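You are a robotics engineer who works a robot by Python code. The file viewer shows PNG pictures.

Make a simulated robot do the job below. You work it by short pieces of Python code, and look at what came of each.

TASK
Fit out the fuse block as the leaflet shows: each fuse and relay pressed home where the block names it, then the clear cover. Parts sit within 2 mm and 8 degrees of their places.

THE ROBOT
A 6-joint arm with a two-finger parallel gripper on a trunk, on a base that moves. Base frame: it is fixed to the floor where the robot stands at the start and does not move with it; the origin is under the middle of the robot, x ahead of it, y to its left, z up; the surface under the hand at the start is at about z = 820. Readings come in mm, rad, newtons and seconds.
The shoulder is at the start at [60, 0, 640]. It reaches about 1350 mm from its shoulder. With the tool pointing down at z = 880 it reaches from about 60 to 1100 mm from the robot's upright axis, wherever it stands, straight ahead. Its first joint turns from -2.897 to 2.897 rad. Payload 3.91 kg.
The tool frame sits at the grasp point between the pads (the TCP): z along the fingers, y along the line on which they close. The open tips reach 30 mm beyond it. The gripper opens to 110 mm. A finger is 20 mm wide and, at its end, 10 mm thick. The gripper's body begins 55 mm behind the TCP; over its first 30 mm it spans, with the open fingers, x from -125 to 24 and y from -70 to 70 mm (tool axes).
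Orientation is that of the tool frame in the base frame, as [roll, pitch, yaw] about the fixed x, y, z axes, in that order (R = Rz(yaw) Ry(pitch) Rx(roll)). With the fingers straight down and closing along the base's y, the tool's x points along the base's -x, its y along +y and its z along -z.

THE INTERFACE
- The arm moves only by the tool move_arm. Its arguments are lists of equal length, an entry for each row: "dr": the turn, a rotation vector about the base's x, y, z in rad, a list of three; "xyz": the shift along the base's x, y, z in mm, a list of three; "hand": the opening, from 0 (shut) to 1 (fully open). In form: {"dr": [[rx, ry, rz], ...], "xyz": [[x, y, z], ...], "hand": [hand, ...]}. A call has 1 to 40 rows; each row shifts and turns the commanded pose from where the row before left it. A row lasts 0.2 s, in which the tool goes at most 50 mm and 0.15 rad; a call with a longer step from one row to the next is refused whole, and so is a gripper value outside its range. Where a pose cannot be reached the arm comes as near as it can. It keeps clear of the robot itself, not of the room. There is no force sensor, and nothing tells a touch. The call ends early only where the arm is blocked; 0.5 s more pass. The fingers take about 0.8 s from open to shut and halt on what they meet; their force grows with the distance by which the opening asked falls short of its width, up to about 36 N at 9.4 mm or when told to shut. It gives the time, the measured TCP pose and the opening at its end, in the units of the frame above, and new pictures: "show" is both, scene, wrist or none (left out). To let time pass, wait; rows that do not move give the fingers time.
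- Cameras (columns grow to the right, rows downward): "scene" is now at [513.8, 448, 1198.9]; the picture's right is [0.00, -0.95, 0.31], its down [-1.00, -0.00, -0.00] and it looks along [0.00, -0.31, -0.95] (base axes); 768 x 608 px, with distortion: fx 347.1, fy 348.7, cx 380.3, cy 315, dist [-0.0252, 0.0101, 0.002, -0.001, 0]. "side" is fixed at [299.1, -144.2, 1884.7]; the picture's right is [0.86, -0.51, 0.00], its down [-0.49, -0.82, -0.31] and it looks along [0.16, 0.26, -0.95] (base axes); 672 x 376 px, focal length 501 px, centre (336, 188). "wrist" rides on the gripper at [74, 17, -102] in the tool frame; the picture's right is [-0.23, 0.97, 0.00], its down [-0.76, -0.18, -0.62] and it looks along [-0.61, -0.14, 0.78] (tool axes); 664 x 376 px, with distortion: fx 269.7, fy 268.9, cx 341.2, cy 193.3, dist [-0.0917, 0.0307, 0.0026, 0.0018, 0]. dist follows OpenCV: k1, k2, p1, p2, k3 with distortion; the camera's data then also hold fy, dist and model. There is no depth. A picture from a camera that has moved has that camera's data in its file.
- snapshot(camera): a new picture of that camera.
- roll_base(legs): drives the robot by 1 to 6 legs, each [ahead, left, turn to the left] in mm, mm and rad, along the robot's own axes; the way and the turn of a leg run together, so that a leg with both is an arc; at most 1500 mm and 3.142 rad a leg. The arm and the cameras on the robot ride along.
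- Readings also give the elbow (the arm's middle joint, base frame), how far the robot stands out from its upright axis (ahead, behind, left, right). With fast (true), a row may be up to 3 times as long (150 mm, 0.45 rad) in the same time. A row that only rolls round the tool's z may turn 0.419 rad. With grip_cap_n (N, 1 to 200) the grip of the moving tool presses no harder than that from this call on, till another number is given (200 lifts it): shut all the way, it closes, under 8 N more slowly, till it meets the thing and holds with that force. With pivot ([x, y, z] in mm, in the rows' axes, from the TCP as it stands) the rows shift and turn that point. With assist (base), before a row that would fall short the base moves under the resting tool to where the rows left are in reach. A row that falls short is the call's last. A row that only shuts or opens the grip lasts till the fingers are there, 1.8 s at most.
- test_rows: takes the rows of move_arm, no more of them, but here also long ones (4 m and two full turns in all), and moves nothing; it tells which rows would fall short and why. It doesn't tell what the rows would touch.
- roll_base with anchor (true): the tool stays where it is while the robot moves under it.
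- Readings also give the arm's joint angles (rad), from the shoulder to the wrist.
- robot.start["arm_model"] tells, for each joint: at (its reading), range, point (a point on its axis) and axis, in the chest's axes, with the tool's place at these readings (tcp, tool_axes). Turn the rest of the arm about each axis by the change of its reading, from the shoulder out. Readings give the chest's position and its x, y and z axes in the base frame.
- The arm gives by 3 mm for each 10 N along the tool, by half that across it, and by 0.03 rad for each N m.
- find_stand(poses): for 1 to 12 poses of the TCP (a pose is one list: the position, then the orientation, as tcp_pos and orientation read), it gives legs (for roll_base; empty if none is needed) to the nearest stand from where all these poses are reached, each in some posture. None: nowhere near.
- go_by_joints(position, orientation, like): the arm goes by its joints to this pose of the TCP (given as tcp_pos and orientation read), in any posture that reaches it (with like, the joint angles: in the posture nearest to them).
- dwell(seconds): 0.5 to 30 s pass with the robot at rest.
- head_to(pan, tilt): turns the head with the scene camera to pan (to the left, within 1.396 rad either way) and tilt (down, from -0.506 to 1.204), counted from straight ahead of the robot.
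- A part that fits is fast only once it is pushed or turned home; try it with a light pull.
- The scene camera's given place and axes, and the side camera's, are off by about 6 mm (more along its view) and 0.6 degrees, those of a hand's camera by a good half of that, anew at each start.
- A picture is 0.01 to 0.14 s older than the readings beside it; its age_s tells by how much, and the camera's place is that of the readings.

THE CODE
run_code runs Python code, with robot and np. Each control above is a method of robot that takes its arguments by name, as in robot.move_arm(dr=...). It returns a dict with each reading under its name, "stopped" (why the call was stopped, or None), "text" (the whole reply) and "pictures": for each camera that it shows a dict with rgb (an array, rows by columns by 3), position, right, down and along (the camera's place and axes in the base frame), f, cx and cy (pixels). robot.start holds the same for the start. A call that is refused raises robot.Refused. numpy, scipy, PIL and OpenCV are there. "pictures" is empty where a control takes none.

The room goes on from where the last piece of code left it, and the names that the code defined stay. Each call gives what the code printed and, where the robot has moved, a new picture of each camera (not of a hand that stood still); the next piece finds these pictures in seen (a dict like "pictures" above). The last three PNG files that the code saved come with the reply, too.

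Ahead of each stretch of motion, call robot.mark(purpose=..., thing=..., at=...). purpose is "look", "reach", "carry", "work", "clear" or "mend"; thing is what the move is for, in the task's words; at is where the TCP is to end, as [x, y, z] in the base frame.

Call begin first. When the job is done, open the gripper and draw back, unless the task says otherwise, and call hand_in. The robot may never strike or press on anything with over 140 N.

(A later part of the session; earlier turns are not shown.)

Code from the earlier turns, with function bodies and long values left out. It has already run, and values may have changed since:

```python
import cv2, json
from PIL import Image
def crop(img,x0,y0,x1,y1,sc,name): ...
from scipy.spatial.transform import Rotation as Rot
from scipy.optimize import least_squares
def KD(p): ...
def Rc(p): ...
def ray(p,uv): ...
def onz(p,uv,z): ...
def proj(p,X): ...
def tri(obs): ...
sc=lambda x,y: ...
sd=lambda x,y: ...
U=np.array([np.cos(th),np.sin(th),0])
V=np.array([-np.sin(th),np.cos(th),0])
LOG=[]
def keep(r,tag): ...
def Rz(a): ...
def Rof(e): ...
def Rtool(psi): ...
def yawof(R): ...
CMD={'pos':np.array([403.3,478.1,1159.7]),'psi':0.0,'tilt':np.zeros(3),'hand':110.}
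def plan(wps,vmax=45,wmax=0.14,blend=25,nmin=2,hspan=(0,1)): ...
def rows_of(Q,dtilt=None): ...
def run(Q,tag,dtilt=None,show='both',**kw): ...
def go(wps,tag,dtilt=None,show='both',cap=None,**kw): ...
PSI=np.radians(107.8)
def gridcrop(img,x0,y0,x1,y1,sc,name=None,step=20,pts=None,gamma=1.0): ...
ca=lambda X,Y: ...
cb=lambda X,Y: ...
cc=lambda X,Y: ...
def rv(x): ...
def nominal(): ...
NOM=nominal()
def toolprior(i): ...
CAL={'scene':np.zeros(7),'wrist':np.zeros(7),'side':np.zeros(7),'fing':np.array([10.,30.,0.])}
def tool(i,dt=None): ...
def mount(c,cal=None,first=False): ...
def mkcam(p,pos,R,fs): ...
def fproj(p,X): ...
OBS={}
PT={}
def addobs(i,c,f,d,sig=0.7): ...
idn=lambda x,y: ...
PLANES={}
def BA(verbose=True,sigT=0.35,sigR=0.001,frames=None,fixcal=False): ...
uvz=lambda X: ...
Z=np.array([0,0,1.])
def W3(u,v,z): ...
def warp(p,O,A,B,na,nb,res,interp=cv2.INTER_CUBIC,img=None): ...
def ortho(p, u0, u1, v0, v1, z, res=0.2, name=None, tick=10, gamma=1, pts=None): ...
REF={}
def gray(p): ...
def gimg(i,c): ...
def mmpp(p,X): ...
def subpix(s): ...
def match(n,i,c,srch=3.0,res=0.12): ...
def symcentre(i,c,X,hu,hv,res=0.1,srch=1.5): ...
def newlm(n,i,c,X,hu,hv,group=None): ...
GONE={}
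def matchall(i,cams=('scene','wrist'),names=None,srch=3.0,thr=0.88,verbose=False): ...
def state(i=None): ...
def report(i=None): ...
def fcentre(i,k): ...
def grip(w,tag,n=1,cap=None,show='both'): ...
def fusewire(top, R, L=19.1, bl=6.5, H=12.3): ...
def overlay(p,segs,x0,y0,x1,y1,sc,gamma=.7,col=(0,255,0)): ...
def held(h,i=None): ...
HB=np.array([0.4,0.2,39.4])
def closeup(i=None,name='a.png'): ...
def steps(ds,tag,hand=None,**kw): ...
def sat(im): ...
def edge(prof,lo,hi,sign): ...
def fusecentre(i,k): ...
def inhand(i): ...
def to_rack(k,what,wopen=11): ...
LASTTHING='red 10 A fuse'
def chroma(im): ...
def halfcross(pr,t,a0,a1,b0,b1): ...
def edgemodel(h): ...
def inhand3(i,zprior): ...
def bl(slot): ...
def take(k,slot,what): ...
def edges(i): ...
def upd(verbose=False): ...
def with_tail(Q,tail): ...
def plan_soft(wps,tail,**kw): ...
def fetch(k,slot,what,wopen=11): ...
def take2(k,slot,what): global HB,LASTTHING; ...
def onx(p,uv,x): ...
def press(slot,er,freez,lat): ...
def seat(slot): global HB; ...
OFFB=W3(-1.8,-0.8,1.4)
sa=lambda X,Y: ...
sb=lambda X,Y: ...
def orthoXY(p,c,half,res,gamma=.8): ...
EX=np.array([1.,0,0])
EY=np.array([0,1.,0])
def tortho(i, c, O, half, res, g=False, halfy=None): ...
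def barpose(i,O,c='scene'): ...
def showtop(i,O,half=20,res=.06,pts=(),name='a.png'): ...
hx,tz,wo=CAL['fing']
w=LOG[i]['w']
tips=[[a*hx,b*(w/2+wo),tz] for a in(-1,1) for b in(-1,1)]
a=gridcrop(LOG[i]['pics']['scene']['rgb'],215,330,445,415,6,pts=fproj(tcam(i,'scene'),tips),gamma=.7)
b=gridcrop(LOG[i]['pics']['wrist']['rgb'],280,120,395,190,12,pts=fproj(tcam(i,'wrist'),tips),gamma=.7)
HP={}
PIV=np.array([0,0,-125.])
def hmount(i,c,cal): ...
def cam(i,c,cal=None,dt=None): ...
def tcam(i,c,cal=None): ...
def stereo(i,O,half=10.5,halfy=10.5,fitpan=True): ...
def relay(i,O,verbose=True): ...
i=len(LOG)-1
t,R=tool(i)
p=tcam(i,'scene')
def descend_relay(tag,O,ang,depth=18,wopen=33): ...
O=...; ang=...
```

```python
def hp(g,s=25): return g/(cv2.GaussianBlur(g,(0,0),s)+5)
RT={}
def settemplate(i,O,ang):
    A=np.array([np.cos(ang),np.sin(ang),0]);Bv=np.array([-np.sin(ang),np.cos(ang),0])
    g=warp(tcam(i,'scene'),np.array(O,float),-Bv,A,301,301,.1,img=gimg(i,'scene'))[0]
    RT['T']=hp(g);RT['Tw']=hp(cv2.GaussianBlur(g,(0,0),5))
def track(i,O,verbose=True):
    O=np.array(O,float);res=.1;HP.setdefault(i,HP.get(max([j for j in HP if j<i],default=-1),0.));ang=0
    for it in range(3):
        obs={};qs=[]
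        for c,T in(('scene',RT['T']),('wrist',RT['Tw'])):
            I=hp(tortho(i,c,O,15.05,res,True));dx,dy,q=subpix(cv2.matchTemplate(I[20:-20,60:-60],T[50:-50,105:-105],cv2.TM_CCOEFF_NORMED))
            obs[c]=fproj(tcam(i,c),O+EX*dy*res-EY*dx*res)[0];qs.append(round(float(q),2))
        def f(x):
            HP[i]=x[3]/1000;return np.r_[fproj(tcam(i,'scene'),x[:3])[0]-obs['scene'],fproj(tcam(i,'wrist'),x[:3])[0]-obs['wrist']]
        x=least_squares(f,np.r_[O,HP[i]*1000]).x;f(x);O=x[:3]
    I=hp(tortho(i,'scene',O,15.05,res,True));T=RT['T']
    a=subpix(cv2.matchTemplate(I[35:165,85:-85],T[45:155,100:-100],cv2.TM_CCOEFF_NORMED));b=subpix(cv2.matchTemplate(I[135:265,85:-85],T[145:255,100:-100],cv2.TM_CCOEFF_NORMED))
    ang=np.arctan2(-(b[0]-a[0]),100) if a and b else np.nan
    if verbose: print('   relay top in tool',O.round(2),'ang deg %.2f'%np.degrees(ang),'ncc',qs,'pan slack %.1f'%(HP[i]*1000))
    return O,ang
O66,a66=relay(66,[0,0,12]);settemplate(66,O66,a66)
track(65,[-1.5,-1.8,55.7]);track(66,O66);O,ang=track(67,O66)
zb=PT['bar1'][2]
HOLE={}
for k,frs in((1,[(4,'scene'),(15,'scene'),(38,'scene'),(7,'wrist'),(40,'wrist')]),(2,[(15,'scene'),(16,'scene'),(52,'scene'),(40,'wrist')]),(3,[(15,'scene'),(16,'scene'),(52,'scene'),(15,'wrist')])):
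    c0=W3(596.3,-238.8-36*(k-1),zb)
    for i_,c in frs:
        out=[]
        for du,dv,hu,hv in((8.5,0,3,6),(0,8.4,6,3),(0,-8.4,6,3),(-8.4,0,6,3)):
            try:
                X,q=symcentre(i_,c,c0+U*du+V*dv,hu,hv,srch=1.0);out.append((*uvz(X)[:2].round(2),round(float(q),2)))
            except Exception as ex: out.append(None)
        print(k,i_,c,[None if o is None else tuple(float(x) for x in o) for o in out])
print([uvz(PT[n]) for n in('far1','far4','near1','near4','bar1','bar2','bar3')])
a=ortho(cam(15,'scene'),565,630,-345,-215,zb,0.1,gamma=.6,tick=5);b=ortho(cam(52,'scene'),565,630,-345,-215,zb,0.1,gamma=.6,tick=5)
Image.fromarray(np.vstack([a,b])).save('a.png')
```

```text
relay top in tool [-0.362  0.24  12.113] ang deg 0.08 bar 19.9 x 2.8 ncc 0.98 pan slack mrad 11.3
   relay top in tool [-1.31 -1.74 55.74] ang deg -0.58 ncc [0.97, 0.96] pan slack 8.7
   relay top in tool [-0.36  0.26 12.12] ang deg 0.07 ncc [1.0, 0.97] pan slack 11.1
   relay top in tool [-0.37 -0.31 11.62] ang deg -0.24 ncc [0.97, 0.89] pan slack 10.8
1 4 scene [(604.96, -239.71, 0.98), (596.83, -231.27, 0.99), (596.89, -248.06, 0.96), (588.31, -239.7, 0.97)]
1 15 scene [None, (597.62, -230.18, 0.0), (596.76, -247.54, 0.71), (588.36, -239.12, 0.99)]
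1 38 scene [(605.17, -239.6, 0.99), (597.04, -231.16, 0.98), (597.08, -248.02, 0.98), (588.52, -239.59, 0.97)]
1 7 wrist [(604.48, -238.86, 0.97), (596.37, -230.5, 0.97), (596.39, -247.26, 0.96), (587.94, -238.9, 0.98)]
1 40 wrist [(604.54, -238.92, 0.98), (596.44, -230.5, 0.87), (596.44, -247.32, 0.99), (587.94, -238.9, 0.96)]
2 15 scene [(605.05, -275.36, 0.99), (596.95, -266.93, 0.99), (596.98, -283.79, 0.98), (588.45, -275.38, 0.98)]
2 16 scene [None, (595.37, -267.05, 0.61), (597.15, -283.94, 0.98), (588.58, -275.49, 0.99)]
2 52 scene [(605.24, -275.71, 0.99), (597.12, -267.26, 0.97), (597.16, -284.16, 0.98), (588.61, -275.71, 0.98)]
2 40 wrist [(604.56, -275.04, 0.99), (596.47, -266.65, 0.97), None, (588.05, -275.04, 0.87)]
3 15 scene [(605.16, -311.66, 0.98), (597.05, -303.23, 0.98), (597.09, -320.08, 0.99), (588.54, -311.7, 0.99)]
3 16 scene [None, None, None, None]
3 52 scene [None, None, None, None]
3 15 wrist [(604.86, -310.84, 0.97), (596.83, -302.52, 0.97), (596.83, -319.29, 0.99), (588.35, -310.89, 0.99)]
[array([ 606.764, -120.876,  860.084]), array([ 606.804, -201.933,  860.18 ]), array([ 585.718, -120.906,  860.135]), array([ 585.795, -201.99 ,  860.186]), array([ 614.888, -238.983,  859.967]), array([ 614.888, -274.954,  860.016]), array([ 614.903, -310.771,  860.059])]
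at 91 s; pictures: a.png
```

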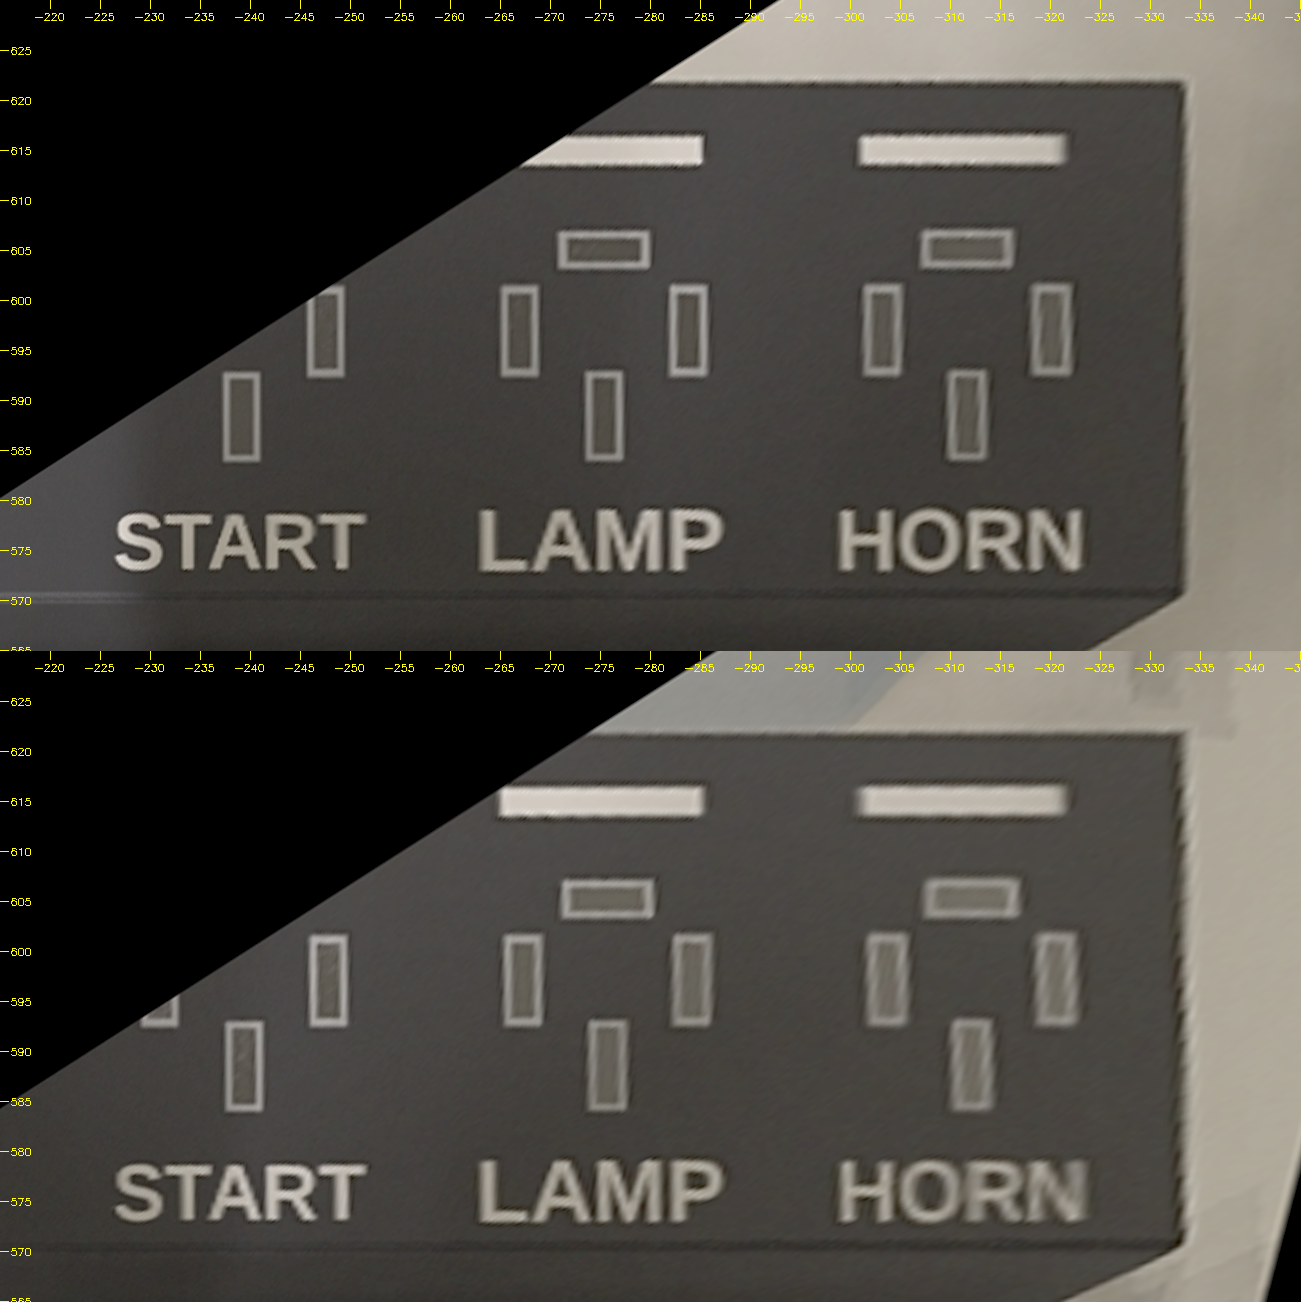

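```python
def SOCK(k):
    u=np.mean([uvz(PT[n])[0] for n in('far3','far4','near3','near4')])+0.02
    v=np.mean([uvz(PT['bar1'])[1],uvz(PT['bar2'])[1]+36,uvz(PT['near4'])[1]-37,uvz(PT['far4'])[1]-37])-36*(k-1)
    return W3(u,v,PT['bar1'][2])
print([uvz(SOCK(k)) for k in(1,2,3)])
for k,fr in((1,(40,'wrist')),(2,(40,'wrist'))): pass
newlm('sock2b',15,'scene',SOCK(2)+Z*0.35,13,11.5);newlm('sock1b',38,'scene',SOCK(1)+Z*0.35,13,11.5);newlm('sock3b',15,'scene',SOCK(3)+Z*0.35,13,11.5)
PLANES['holes']=['sock1b','sock2b','sock3b']
for j in(2,3,4,5,7,8,15,16,17,38,39,40,41,43,46,47,48,49,52,53): matchall(j,names=PLANES['holes'],thr=.85,srch=2)
for k,j in((4,49),(3,55),(2,62)):
    newlm(f'Tnear{k}',j,'wrist',PT[f'near{k}']+Z*12.3,2.8,7)
SD=BA(verbose=False);print([uvz(PT[f'sock{k}b']-SOCK(k)) for k in(1,2,3)])
for k in(2,3,4): REF.pop(f'Tnear{k}');[OBS.pop(q) for q in list(OBS) if q[0]==f'Tnear{k}']
def carry_relay(k,what,O,zt=942):
    global HB,DOWN,LASTTHING
    t,R=tool(len(LOG)-1);DOWN=R.T@np.array([0,0,-1.]);DOWN[1]=0;HB=O+36.4*DOWN;LASTTHING=what;print('HB',HB)
    S=SOCK(k);tgt=S+Z*4.5-Rtool(PSI)@HB-OFFB
    robot.mark(purpose='carry',thing=what,at=[round(x) for x in S+Z*37])
    c=CMD['pos'].copy();p0=CMD['psi']
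    Q=plan_soft([(np.r_[c[:2],zt-12],p0,0),(np.r_[(c[:2]+tgt[:2])/2,zt+8],(p0+PSI)/2,0),(np.r_[tgt[:2],zt],PSI,0),(tgt,PSI,0)],[7,3.5,1.5],vmax=34,blend=12)
    run(Q,'over '+what);return relstate(k,O)
def relstate(k,O):
    global HB
    i=len(LOG)-1;O,ang=track(i,O);upd();HB=O+36.4*DOWN
    er=uvz(held(HB)-SOCK(k));t,R=tool(i);yaw=yawof(R)-ang-PSI;yaw=(yaw+np.pi)%(2*np.pi)-np.pi
    print('   blades-socket',er.round(2),'yaw err deg %.2f'%np.degrees(yaw),'lean mrad',(uvz(R@DOWN)[:2]*1000).round(1));return O,er,yaw
OFFB=W3(-2.0,-0.9,1.5)
O,er,yaw=carry_relay(3,'HORN relay',O)
```

```text
[array([ 596.301, -238.965,  859.967]), array([ 596.301, -274.965,  859.967]), array([ 596.301, -310.965,  859.967])]
[array([-0.055,  0.045,  0.369]), array([-0.077,  0.05 ,  0.409]), array([-0.13 ,  0.109,  0.437])]
HB [-0.439 -0.313 48.022]
68 over HORN relay rows 27 t 97.2 pos [ 664.2 -113.2  911.9] pos-cmd [-0.083 -0.364  0.917] roterr [-0.004 -0.003 -0.004] w 24.6 stopped None q [0.187, 0.042, 0.0, 1.815, -0.003, 1.278, -2.063]
   relay top in tool [-0.53 -0.34 11.71] ang deg -0.22 ncc [0.98, 0.94] pan slack -0.2
   matched {'scene': 4, 'wrist': 1} tool [ 596.87 -311.75  912.35] off [-1.12 -1.24  1.37] rot [-5.3 -2.1 -4.3]
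   blades-socket [ 0.99 -0.44  4.29] yaw err deg -0.02 lean mrad [ 2.1 -3.3]
at 97 s; pictures: scene, wrist, side
```

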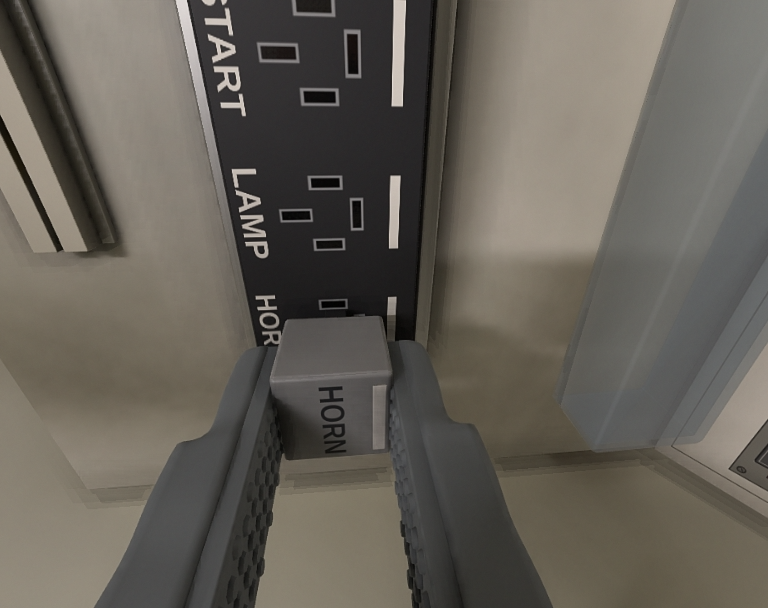

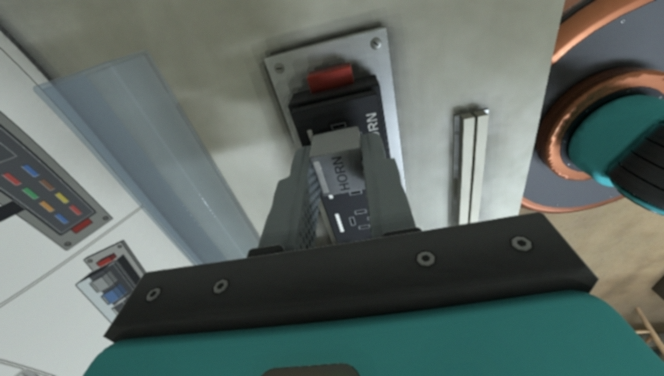

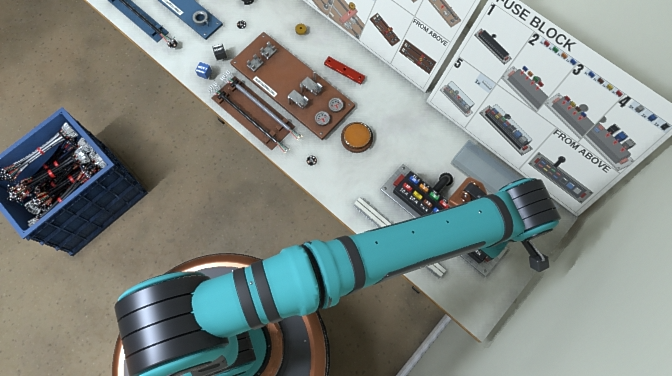

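```python
robot.mark(purpose='work',thing='HORN relay',at=[round(x) for x in SOCK(3)+Z*37])
du=0.35-er[0];dv=-0.05-er[1];dz=2.0-er[2]
steps([(du*.7,dv*.7,dz*.5),(du*.3,dv*.3,dz*.5)],'align horn');O,er,yaw=relstate(3,O)
def relwire(O,H=25):
    segs=[];c=[O+np.array([a*12.5,b*12.5,0])+DOWN*z for z in(0,H) for a,b in((-1,-1),(1,-1),(1,1),(-1,1))]
    for a,b in((0,1),(1,2),(2,3),(3,0),(4,5),(5,6),(6,7),(7,4),(0,4),(1,5),(2,6),(3,7)): segs.append((c[a],c[b]))
    return segs
def relview(name='a.png',wire=False):
    i=len(LOG)-1;s=relwire(O) if wire else []
    a=overlay(tcam(i,'scene'),s,250,280,410,470,4.6);b=overlay(tcam(i,'wrist'),s,295,105,385,200,9.2)
    h=min(a.shape[0],b.shape[0]);Image.fromarray(np.hstack([a[:h],b[:h]])).save(name)
relview(wire=True)
```

```text
69 align horn rows 2 t 97.9 pos [ 663.7 -114.4  910.8] pos-cmd [ 0.146 -1.742  2.103] roterr [-0.004 -0.003 -0.004] w 24.6 stopped None q [0.185, 0.042, 0.0, 1.819, -0.003, 1.274, -2.061]
   relay top in tool [-0.52 -0.34 11.69] ang deg -0.22 ncc [0.98, 0.94] pan slack -0.2
   matched {'scene': 4, 'wrist': 1} tool [ 596.47 -310.97  910.76] off [-0.88 -0.86  2.07] rot [-5.5 -2.  -4.8]
   blades-socket [0.59 0.33 2.72] yaw err deg -0.06 lean mrad [ 2.  -3.5]
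at 98 s; pictures: scene, wrist, side, a.png
```

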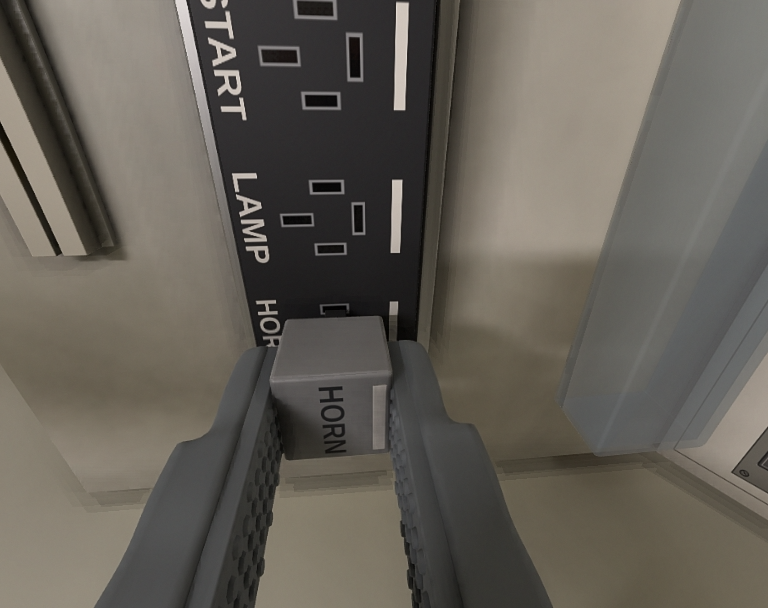

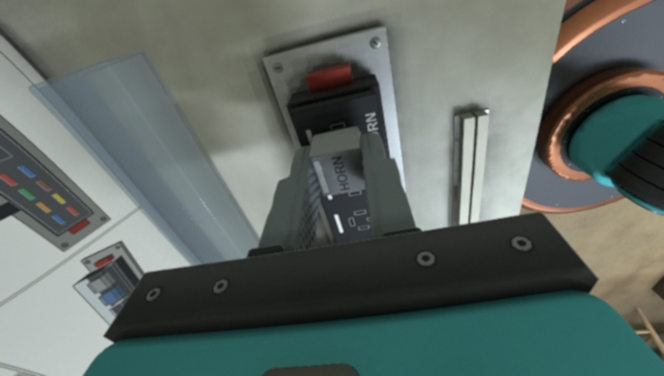

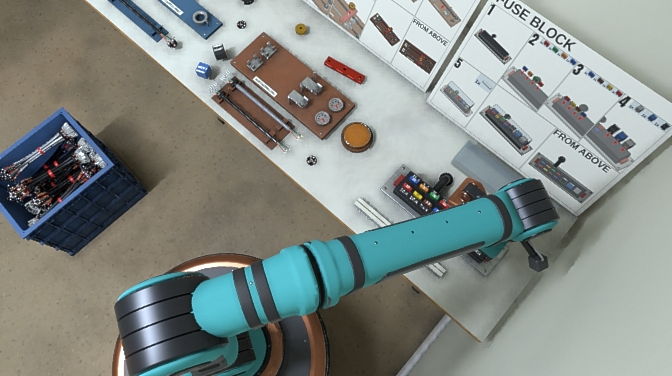

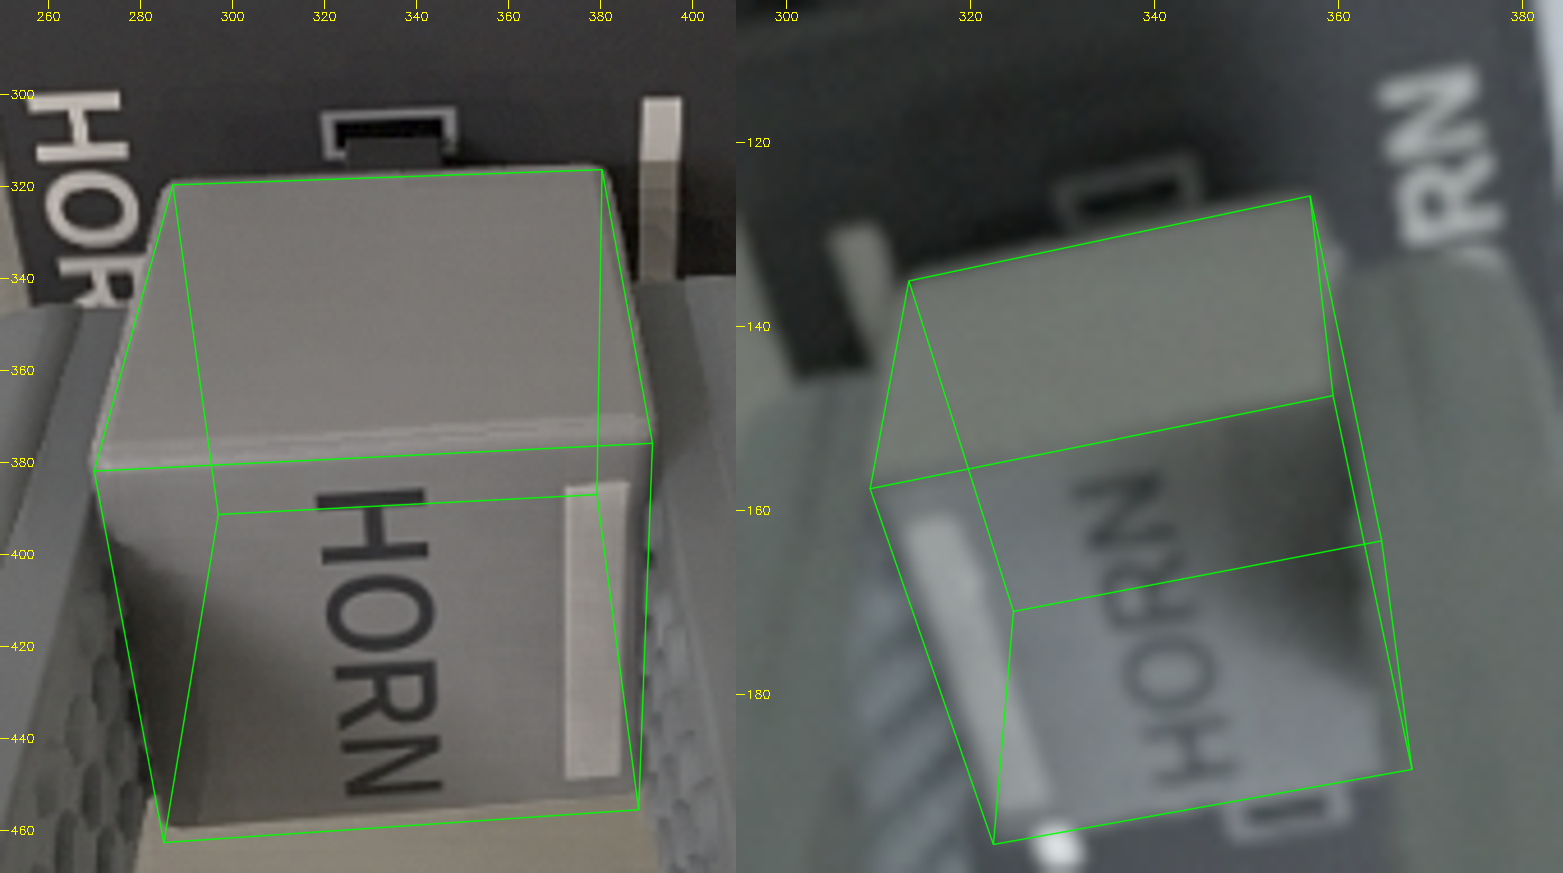

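```python
freez=state()[2][2]
steps([(-0.25,-0.35,-0.8),(0,0,-1.5),(0,0,-2.5),(0,0,-3),(0,0,-3),(0,0,-1.5)],'enter horn');O,er,yaw=relstate(3,O);print('give',state()[2][2]-freez);relview()
```

```text
70 enter horn rows 6 t 99.3 pos [ 662.8 -114.7  903.8] pos-cmd [-0.623 -1.632  7.403] roterr [-0.006 -0.006 -0.003] w 24.6 stopped None q [0.187, 0.045, 0.0, 1.831, -0.003, 1.257, -2.063]
   relay top in tool [-0.52 -0.33 11.7 ] ang deg -0.23 ncc [0.98, 0.95] pan slack -0.2
   matched {'scene': 4, 'wrist': 1} tool [ 595.86 -311.61  903.12] off [-1.24 -1.15  6.72] rot [-6.5 -5.3 -4.6]
   blades-socket [ 0.15 -0.36 -4.92] yaw err deg -0.04 lean mrad [ 5.3 -4.5]
give 4.651191204343377
at 99 s; pictures: scene, wrist, side, a.png
```

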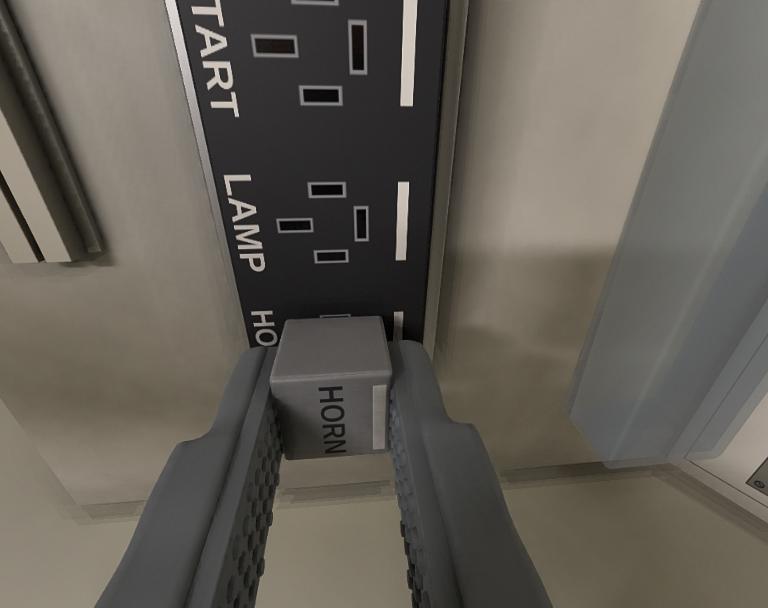

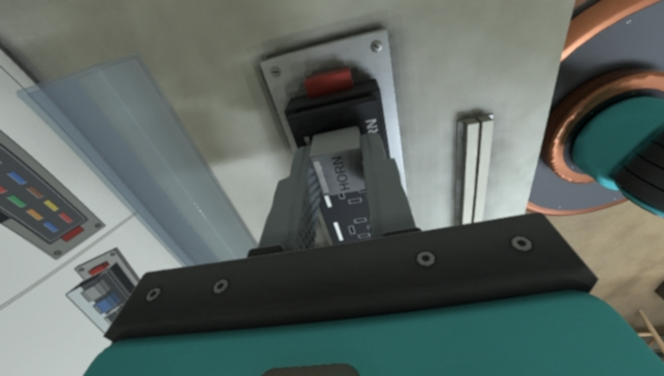

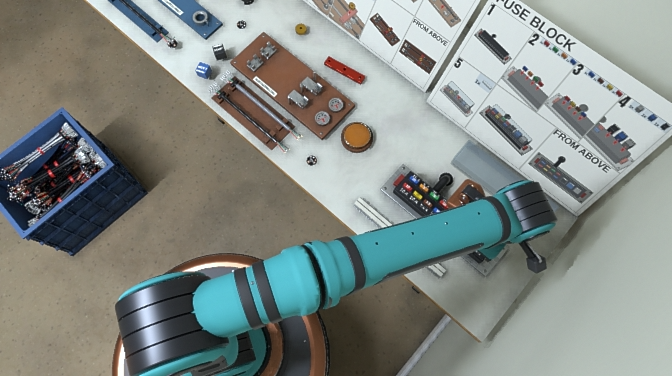

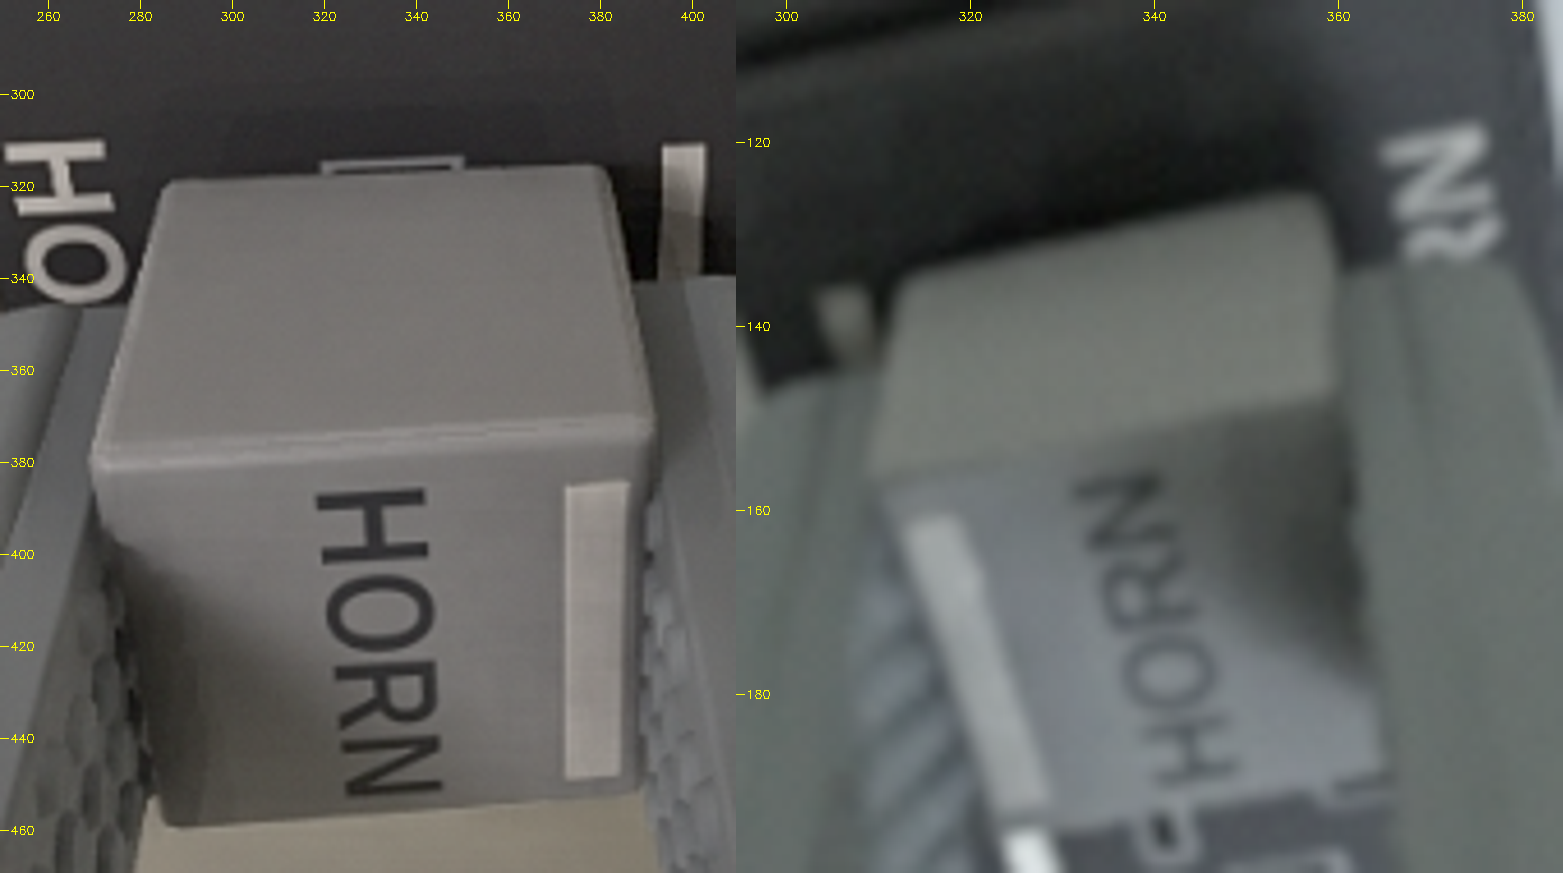

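```python
steps([(0,0.1,-2.5),(0,0.1,-3.3),(0,0,-3.3),(0,0,-3),(0,0,-1.6)],'press horn');O,er,yaw=relstate(3,O);print('give',state()[2][2]-freez,'top above block',held(O)[2]-SOCK(3)[2]);relview()
```

```text
71 press horn rows 5 t 100.5 pos [ 661.8 -114.   897.4] pos-cmd [-1.561 -1.122 14.703] roterr [-0.007 -0.005 -0.005] w 24.6 stopped None q [0.185, 0.051, 0.0, 1.836, -0.005, 1.248, -2.061]
   relay top in tool [-0.53 -0.32 11.7 ] ang deg -0.20 ncc [0.98, 0.94] pan slack -0.2
   matched {'scene': 4, 'wrist': 1} tool [ 595.98 -311.6   896.99] off [-1.12 -1.34 14.29] rot [-6.9 -1.9 -5.4]
   blades-socket [  0.11  -0.38 -11.05] yaw err deg -0.11 lean mrad [ 1.9 -4.9]
give 12.221785922859112 top above block 25.350444610415934
at 101 s; pictures: scene, wrist, side, a.png
```

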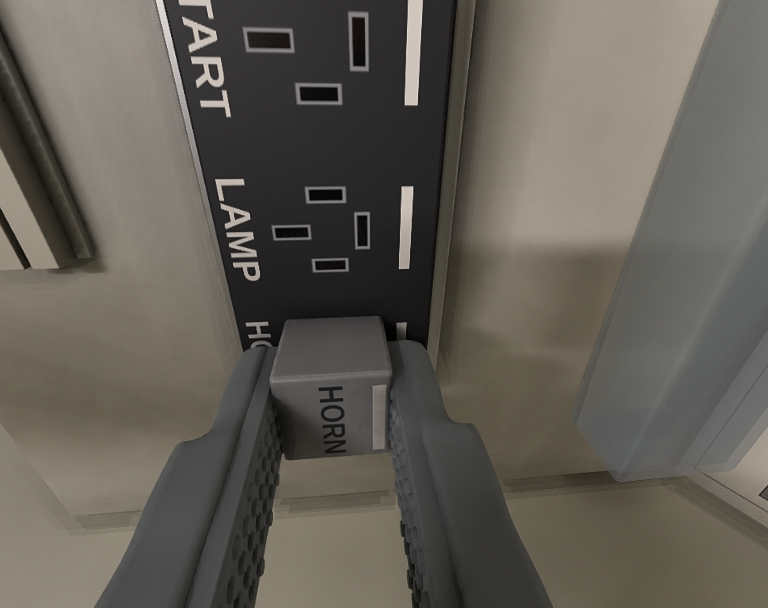

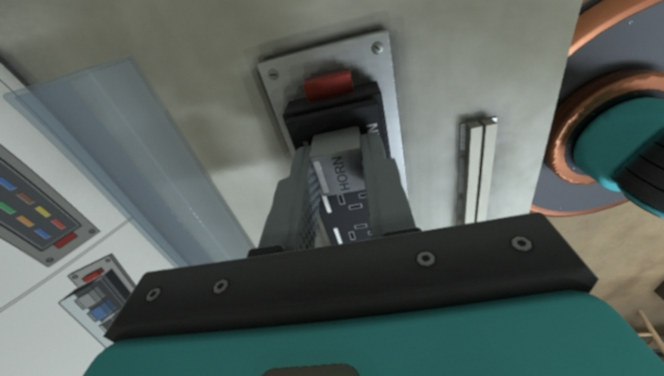

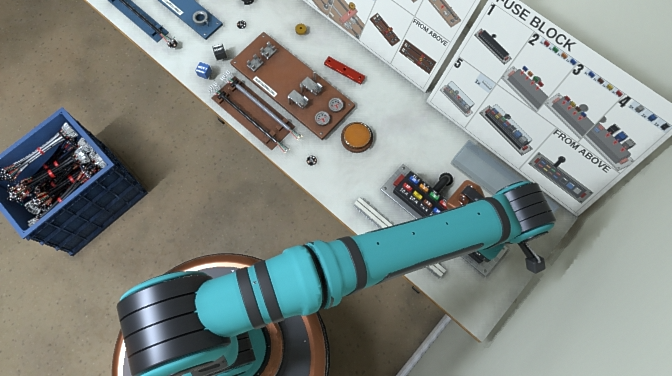

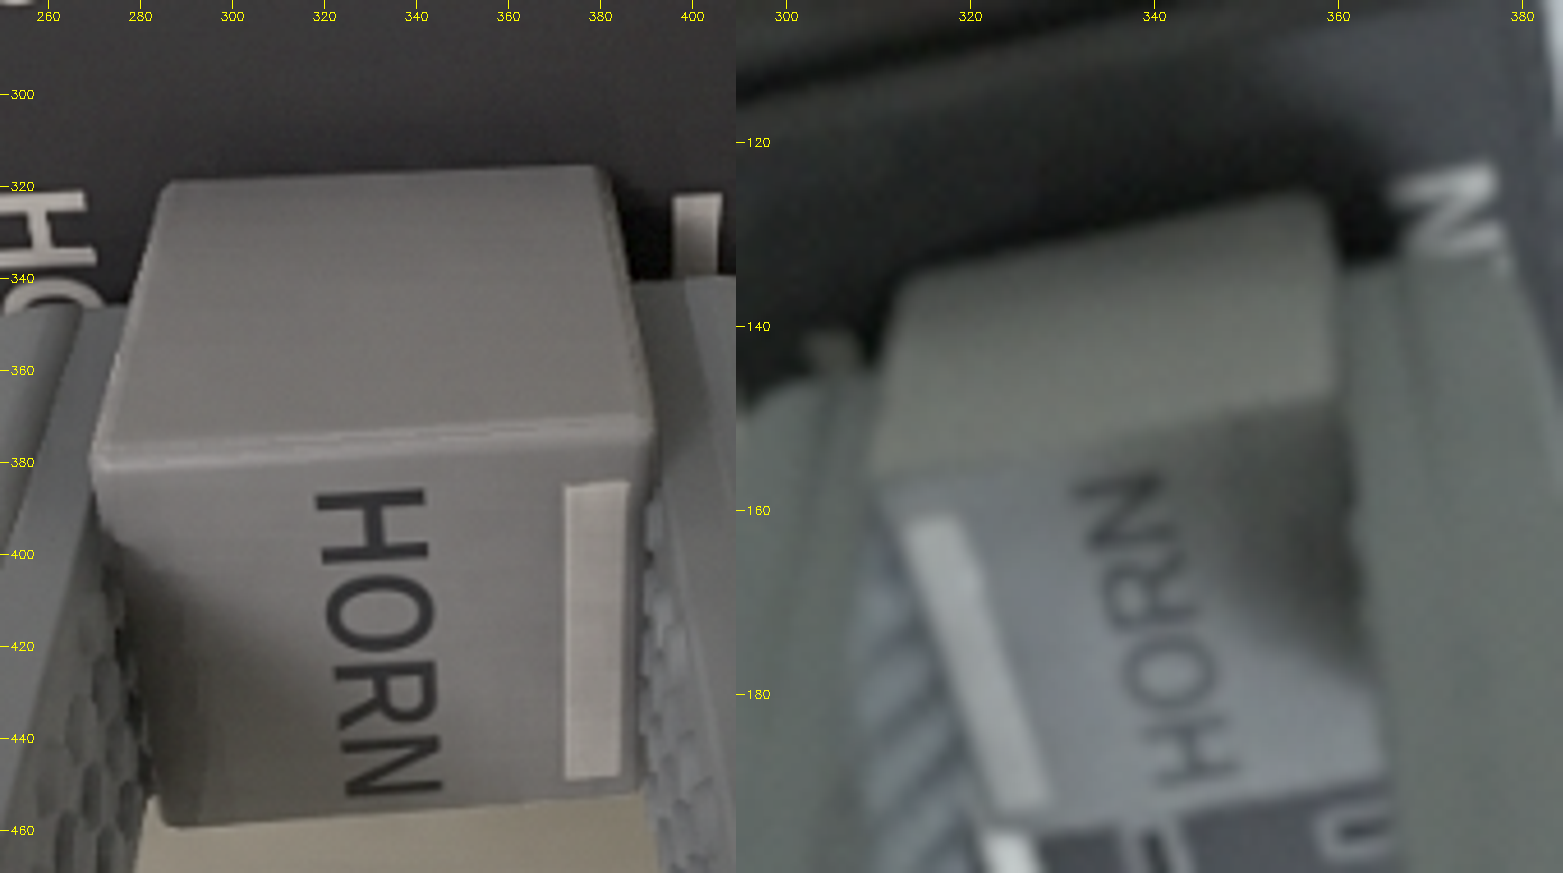

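```python
h0=held(O)[2]-SOCK(3)[2]
steps([(0,0,-1.5),(0,0,-1.0)],'press horn b');O,er,yaw=relstate(3,O);give=state()[2][2]-freez;h1=held(O)[2]-SOCK(3)[2];print('give',give,'top above block',h1)
if h0-h1<0.35:
    steps([(0,0,give*.55),(0,0,give*.45)],'unload horn',show='none')
GONE['sock3']=68;GONE['sock3b']=68
```

```text
72 press horn b rows 2 t 101.1 pos [ 661.9 -114.1  897.4] pos-cmd [-1.461 -1.222 17.203] roterr [-0.007 -0.005 -0.005] w 24.6 stopped None q [0.185, 0.052, 0.0, 1.836, -0.005, 1.248, -2.061]
   relay top in tool [-0.55 -0.33 11.7 ] ang deg -0.20 ncc [0.98, 0.94] pan slack -0.1
   matched {'scene': 4, 'wrist': 1} tool [ 595.96 -311.61  896.97] off [-1.14 -1.35 16.77] rot [-6.5 -1.7 -5.3]
   blades-socket [  0.09  -0.37 -11.05] yaw err deg -0.11 lean mrad [ 1.7 -4.5]
give 14.701614951866986 top above block 25.345089109796845
73 unload horn rows 2 t 101.9 pos [ 661.9 -114.1  897.4] pos-cmd [-1.461 -1.222  2.501] roterr [-0.004 -0.003 -0.003] w 24.6 stopped None q [0.187, 0.049, 0.0, 1.838, -0.003, 1.25, -2.063]
at 102 s; pictures: scene, wrist, side
```

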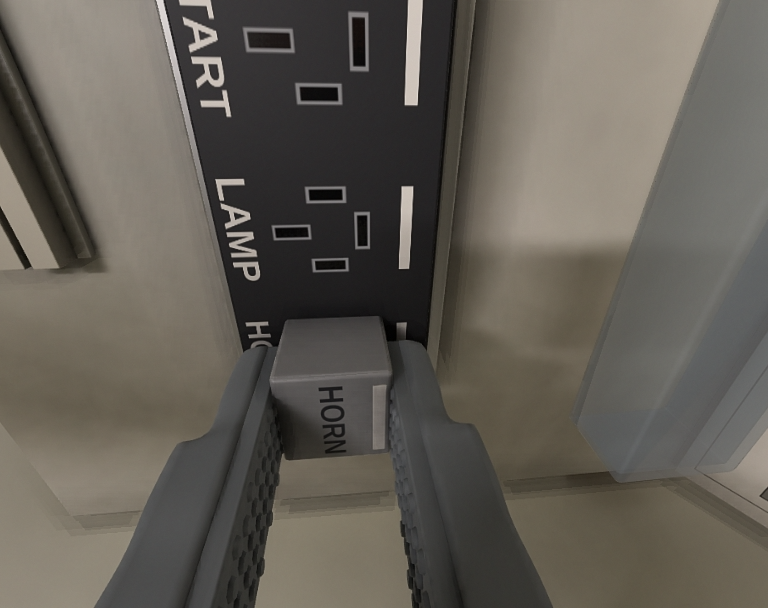

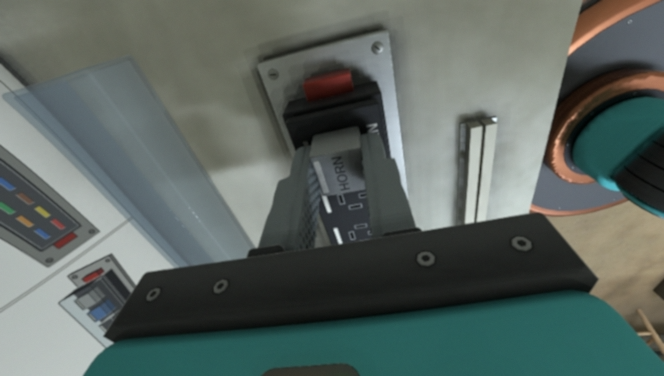

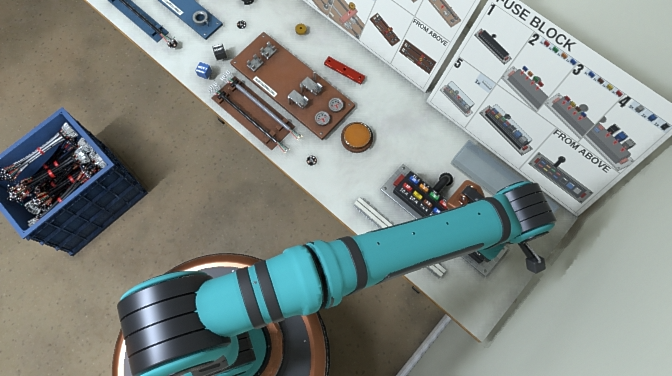

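```python
XL=onz(cam(0,'scene'),sa(562,782),856.4)+V*(-0.6)+U*0.1;XS=onz(cam(0,'scene'),sa(312,357),856.4)+V*(-0.5)
PL=PSI+np.radians(201.5-360);PS=PSI+np.radians(58.6)
def to_relay(X,P,what,zt=950):
    robot.mark(purpose='clear',thing=LASTTHING,at=[round(x) for x in CMD['pos']+Z*30])
    grip(34,'open',show='none')
    robot.mark(purpose='reach',thing=what,at=[round(X[0]),round(X[1]),868])
    c=CMD['pos'].copy();tg=np.r_[X[:2],906]-W3(-1.5,0,1.5)
    Q=plan_soft([(np.r_[c[:2],zt-15],PSI,34),(np.r_[(c[:2]+X[:2])/2,zt+10],(PSI+P)/2,40),(np.r_[tg[:2],zt-15],P,44),(tg,P,44)],[6,2],vmax=42,blend=14)
    r=robot.test_rows(**rows_of(Q))['text'];print(r)
    if 'every row' not in r: return None
    run(Q,'hover '+what);i=len(LOG)-1;t,R=tool(i);O,ang=relay(i,R.T@(X-t));print('world',uvz(t+R@O))
    showtop(i,O,res=.08,pts=[O]+[O+[a*12.5,b*12.5,0] for a in(-1,1) for b in(-1,1)]);return O,ang
O,ang=to_relay(XL,PL,'LAMP relay')
```

```text
74 open rows 1 t 102.4 pos [ 661.6 -113.8  897.1] pos-cmd [-1.761 -0.922  2.201] roterr [-0.004 -0.001 -0.003] w 33.8 stopped None q [0.187, 0.047, 0.0, 1.838, -0.003, 1.25, -2.063]
every row is in reach
75 hover LAMP relay rows 26 t 108.9 pos [344.4 557.3 907.3] pos-cmd [-1.722 -1.298  2.8  ] roterr [-0.001  0.005  0.003] w 44.0 stopped None q [-1.098, 0.068, 0.0, 1.796, 0.003, 1.279, 1.977]
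Traceback (most recent call last):
  File "code52", line 14, in <module>
    O,ang=to_relay(XL,PL,'LAMP relay')
          ~~~~~~~~^^^^^^^^^^^^^^^^^^^^
  File "code52", line 12, in to_relay
    run(Q,'hover '+what);i=len(LOG)-1;t,R=tool(i);O,ang=relay(i,R.T@(X-t));print('world',uvz(t+R@O))
                                                        ~~~~~^^^^^^^^^^^^^
  File "code44", line 30, in relay
    O,q=stereo(i,O,halfy=11);B,ang,L,w=barpose(i,O);O=B+10.05*np.array([-np.sin(ang),np.cos(ang),0])
        ~~~~~~^^^^^^^^^^^^^^
  File "code44", line 21, in stereo
    dx,dy,q=subpix(cv2.matchTemplate(I,T,cv2.TM_CCOEFF_NORMED))
    ^^^^^^^
TypeError: cannot unpack non-iterable NoneType object
at 109 s; pictures: scene, wrist, side
```

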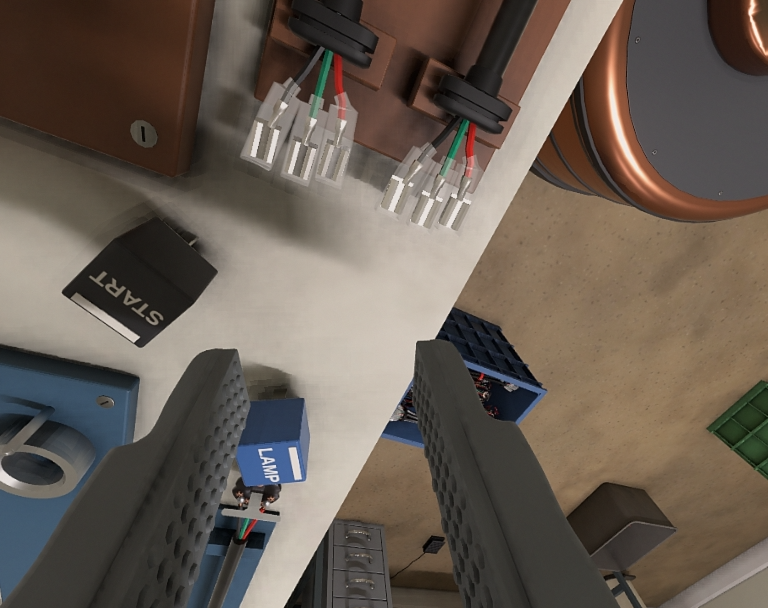

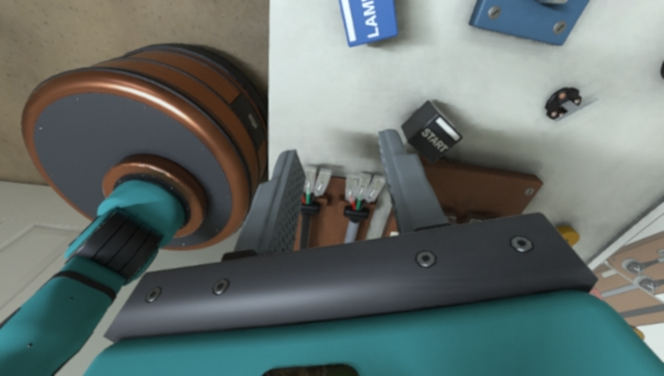

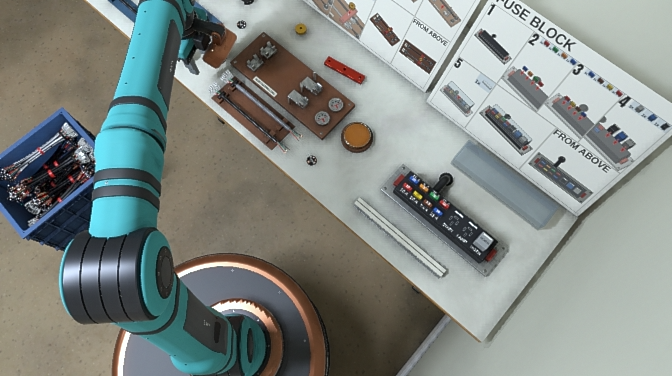

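```python
i=len(LOG)-1;HP[i]=0.009
s=cam(i,'scene');w=cam(i,'wrist')
print('START now',uvz(tri([(s,(127,298)),(w,(436,141))])[0]),'expected',uvz(XS))
print('LAMP now on z=856',uvz(onz(s,(269,465),856.4)),uvz(onz(w,(372,14),856.4)),'expected',uvz(XL))
print('tool',uvz(tool(i)[0]))
c=LOG[i-1]['cmd'];sv=dict(CMD);CMD.update(pos=c[:3].copy(),psi=c[3],hand=c[4])
X=XL;P=PL;zt=950;tg=np.r_[X[:2],906]-W3(-1.5,0,1.5);c=c[:3]
Q=plan_soft([(np.r_[c[:2],zt-15],PSI,34),(np.r_[(c[:2]+X[:2])/2,zt+10],(PSI+P)/2,40),(np.r_[tg[:2],zt-15],P,44),(tg,P,44)],[6,2],vmax=42,blend=14);CMD.update(sv)
print(np.array([np.r_[uvz(q[:3]),np.degrees(q[3])] for q in Q]).round(0)[-9:])
a=ortho(cam(1,'scene'),430,620,340,560,856.4,0.35,tick=20);b=ortho(s,430,620,340,560,856.4,0.35,tick=20)
Image.fromarray(np.hstack([a,b])).save('a.png')
js=[j for j in range(len(LOG)) if 'side' in LOG[j]['pics']];print(js)
a=gridcrop(LOG[0]['pics']['side']['rgb'],150,0,280,110,5);b=gridcrop(seen['side']['rgb'],150,0,280,110,5)
Image.fromarray(np.hstack([a,b])).save('b.png')
gridcrop(LOG[i]['pics']['scene']['rgb'],180,340,400,540,4.5,'c.png');
```

```text
START now [557.988 433.027 856.481] expected [558.891 433.916 856.4  ]
LAMP now on z=856 [502.204 493.4   856.4  ] [503.492 494.243 856.4  ] expected [498.813 426.05  856.4  ]
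tool [498.839 425.397 907.111]
[[520. 272. 945. -17.]
 [516. 308. 943. -25.]
 [511. 344. 941. -33.]
 [506. 380. 938. -41.]
 [502. 417. 935. -49.]
 [500. 426. 915. -51.]
 [500. 426. 912. -51.]
 [500. 426. 906. -51.]
 [500. 426. 904. -51.]]
[0]
at 109 s; pictures: a.png, b.png, c.png
```

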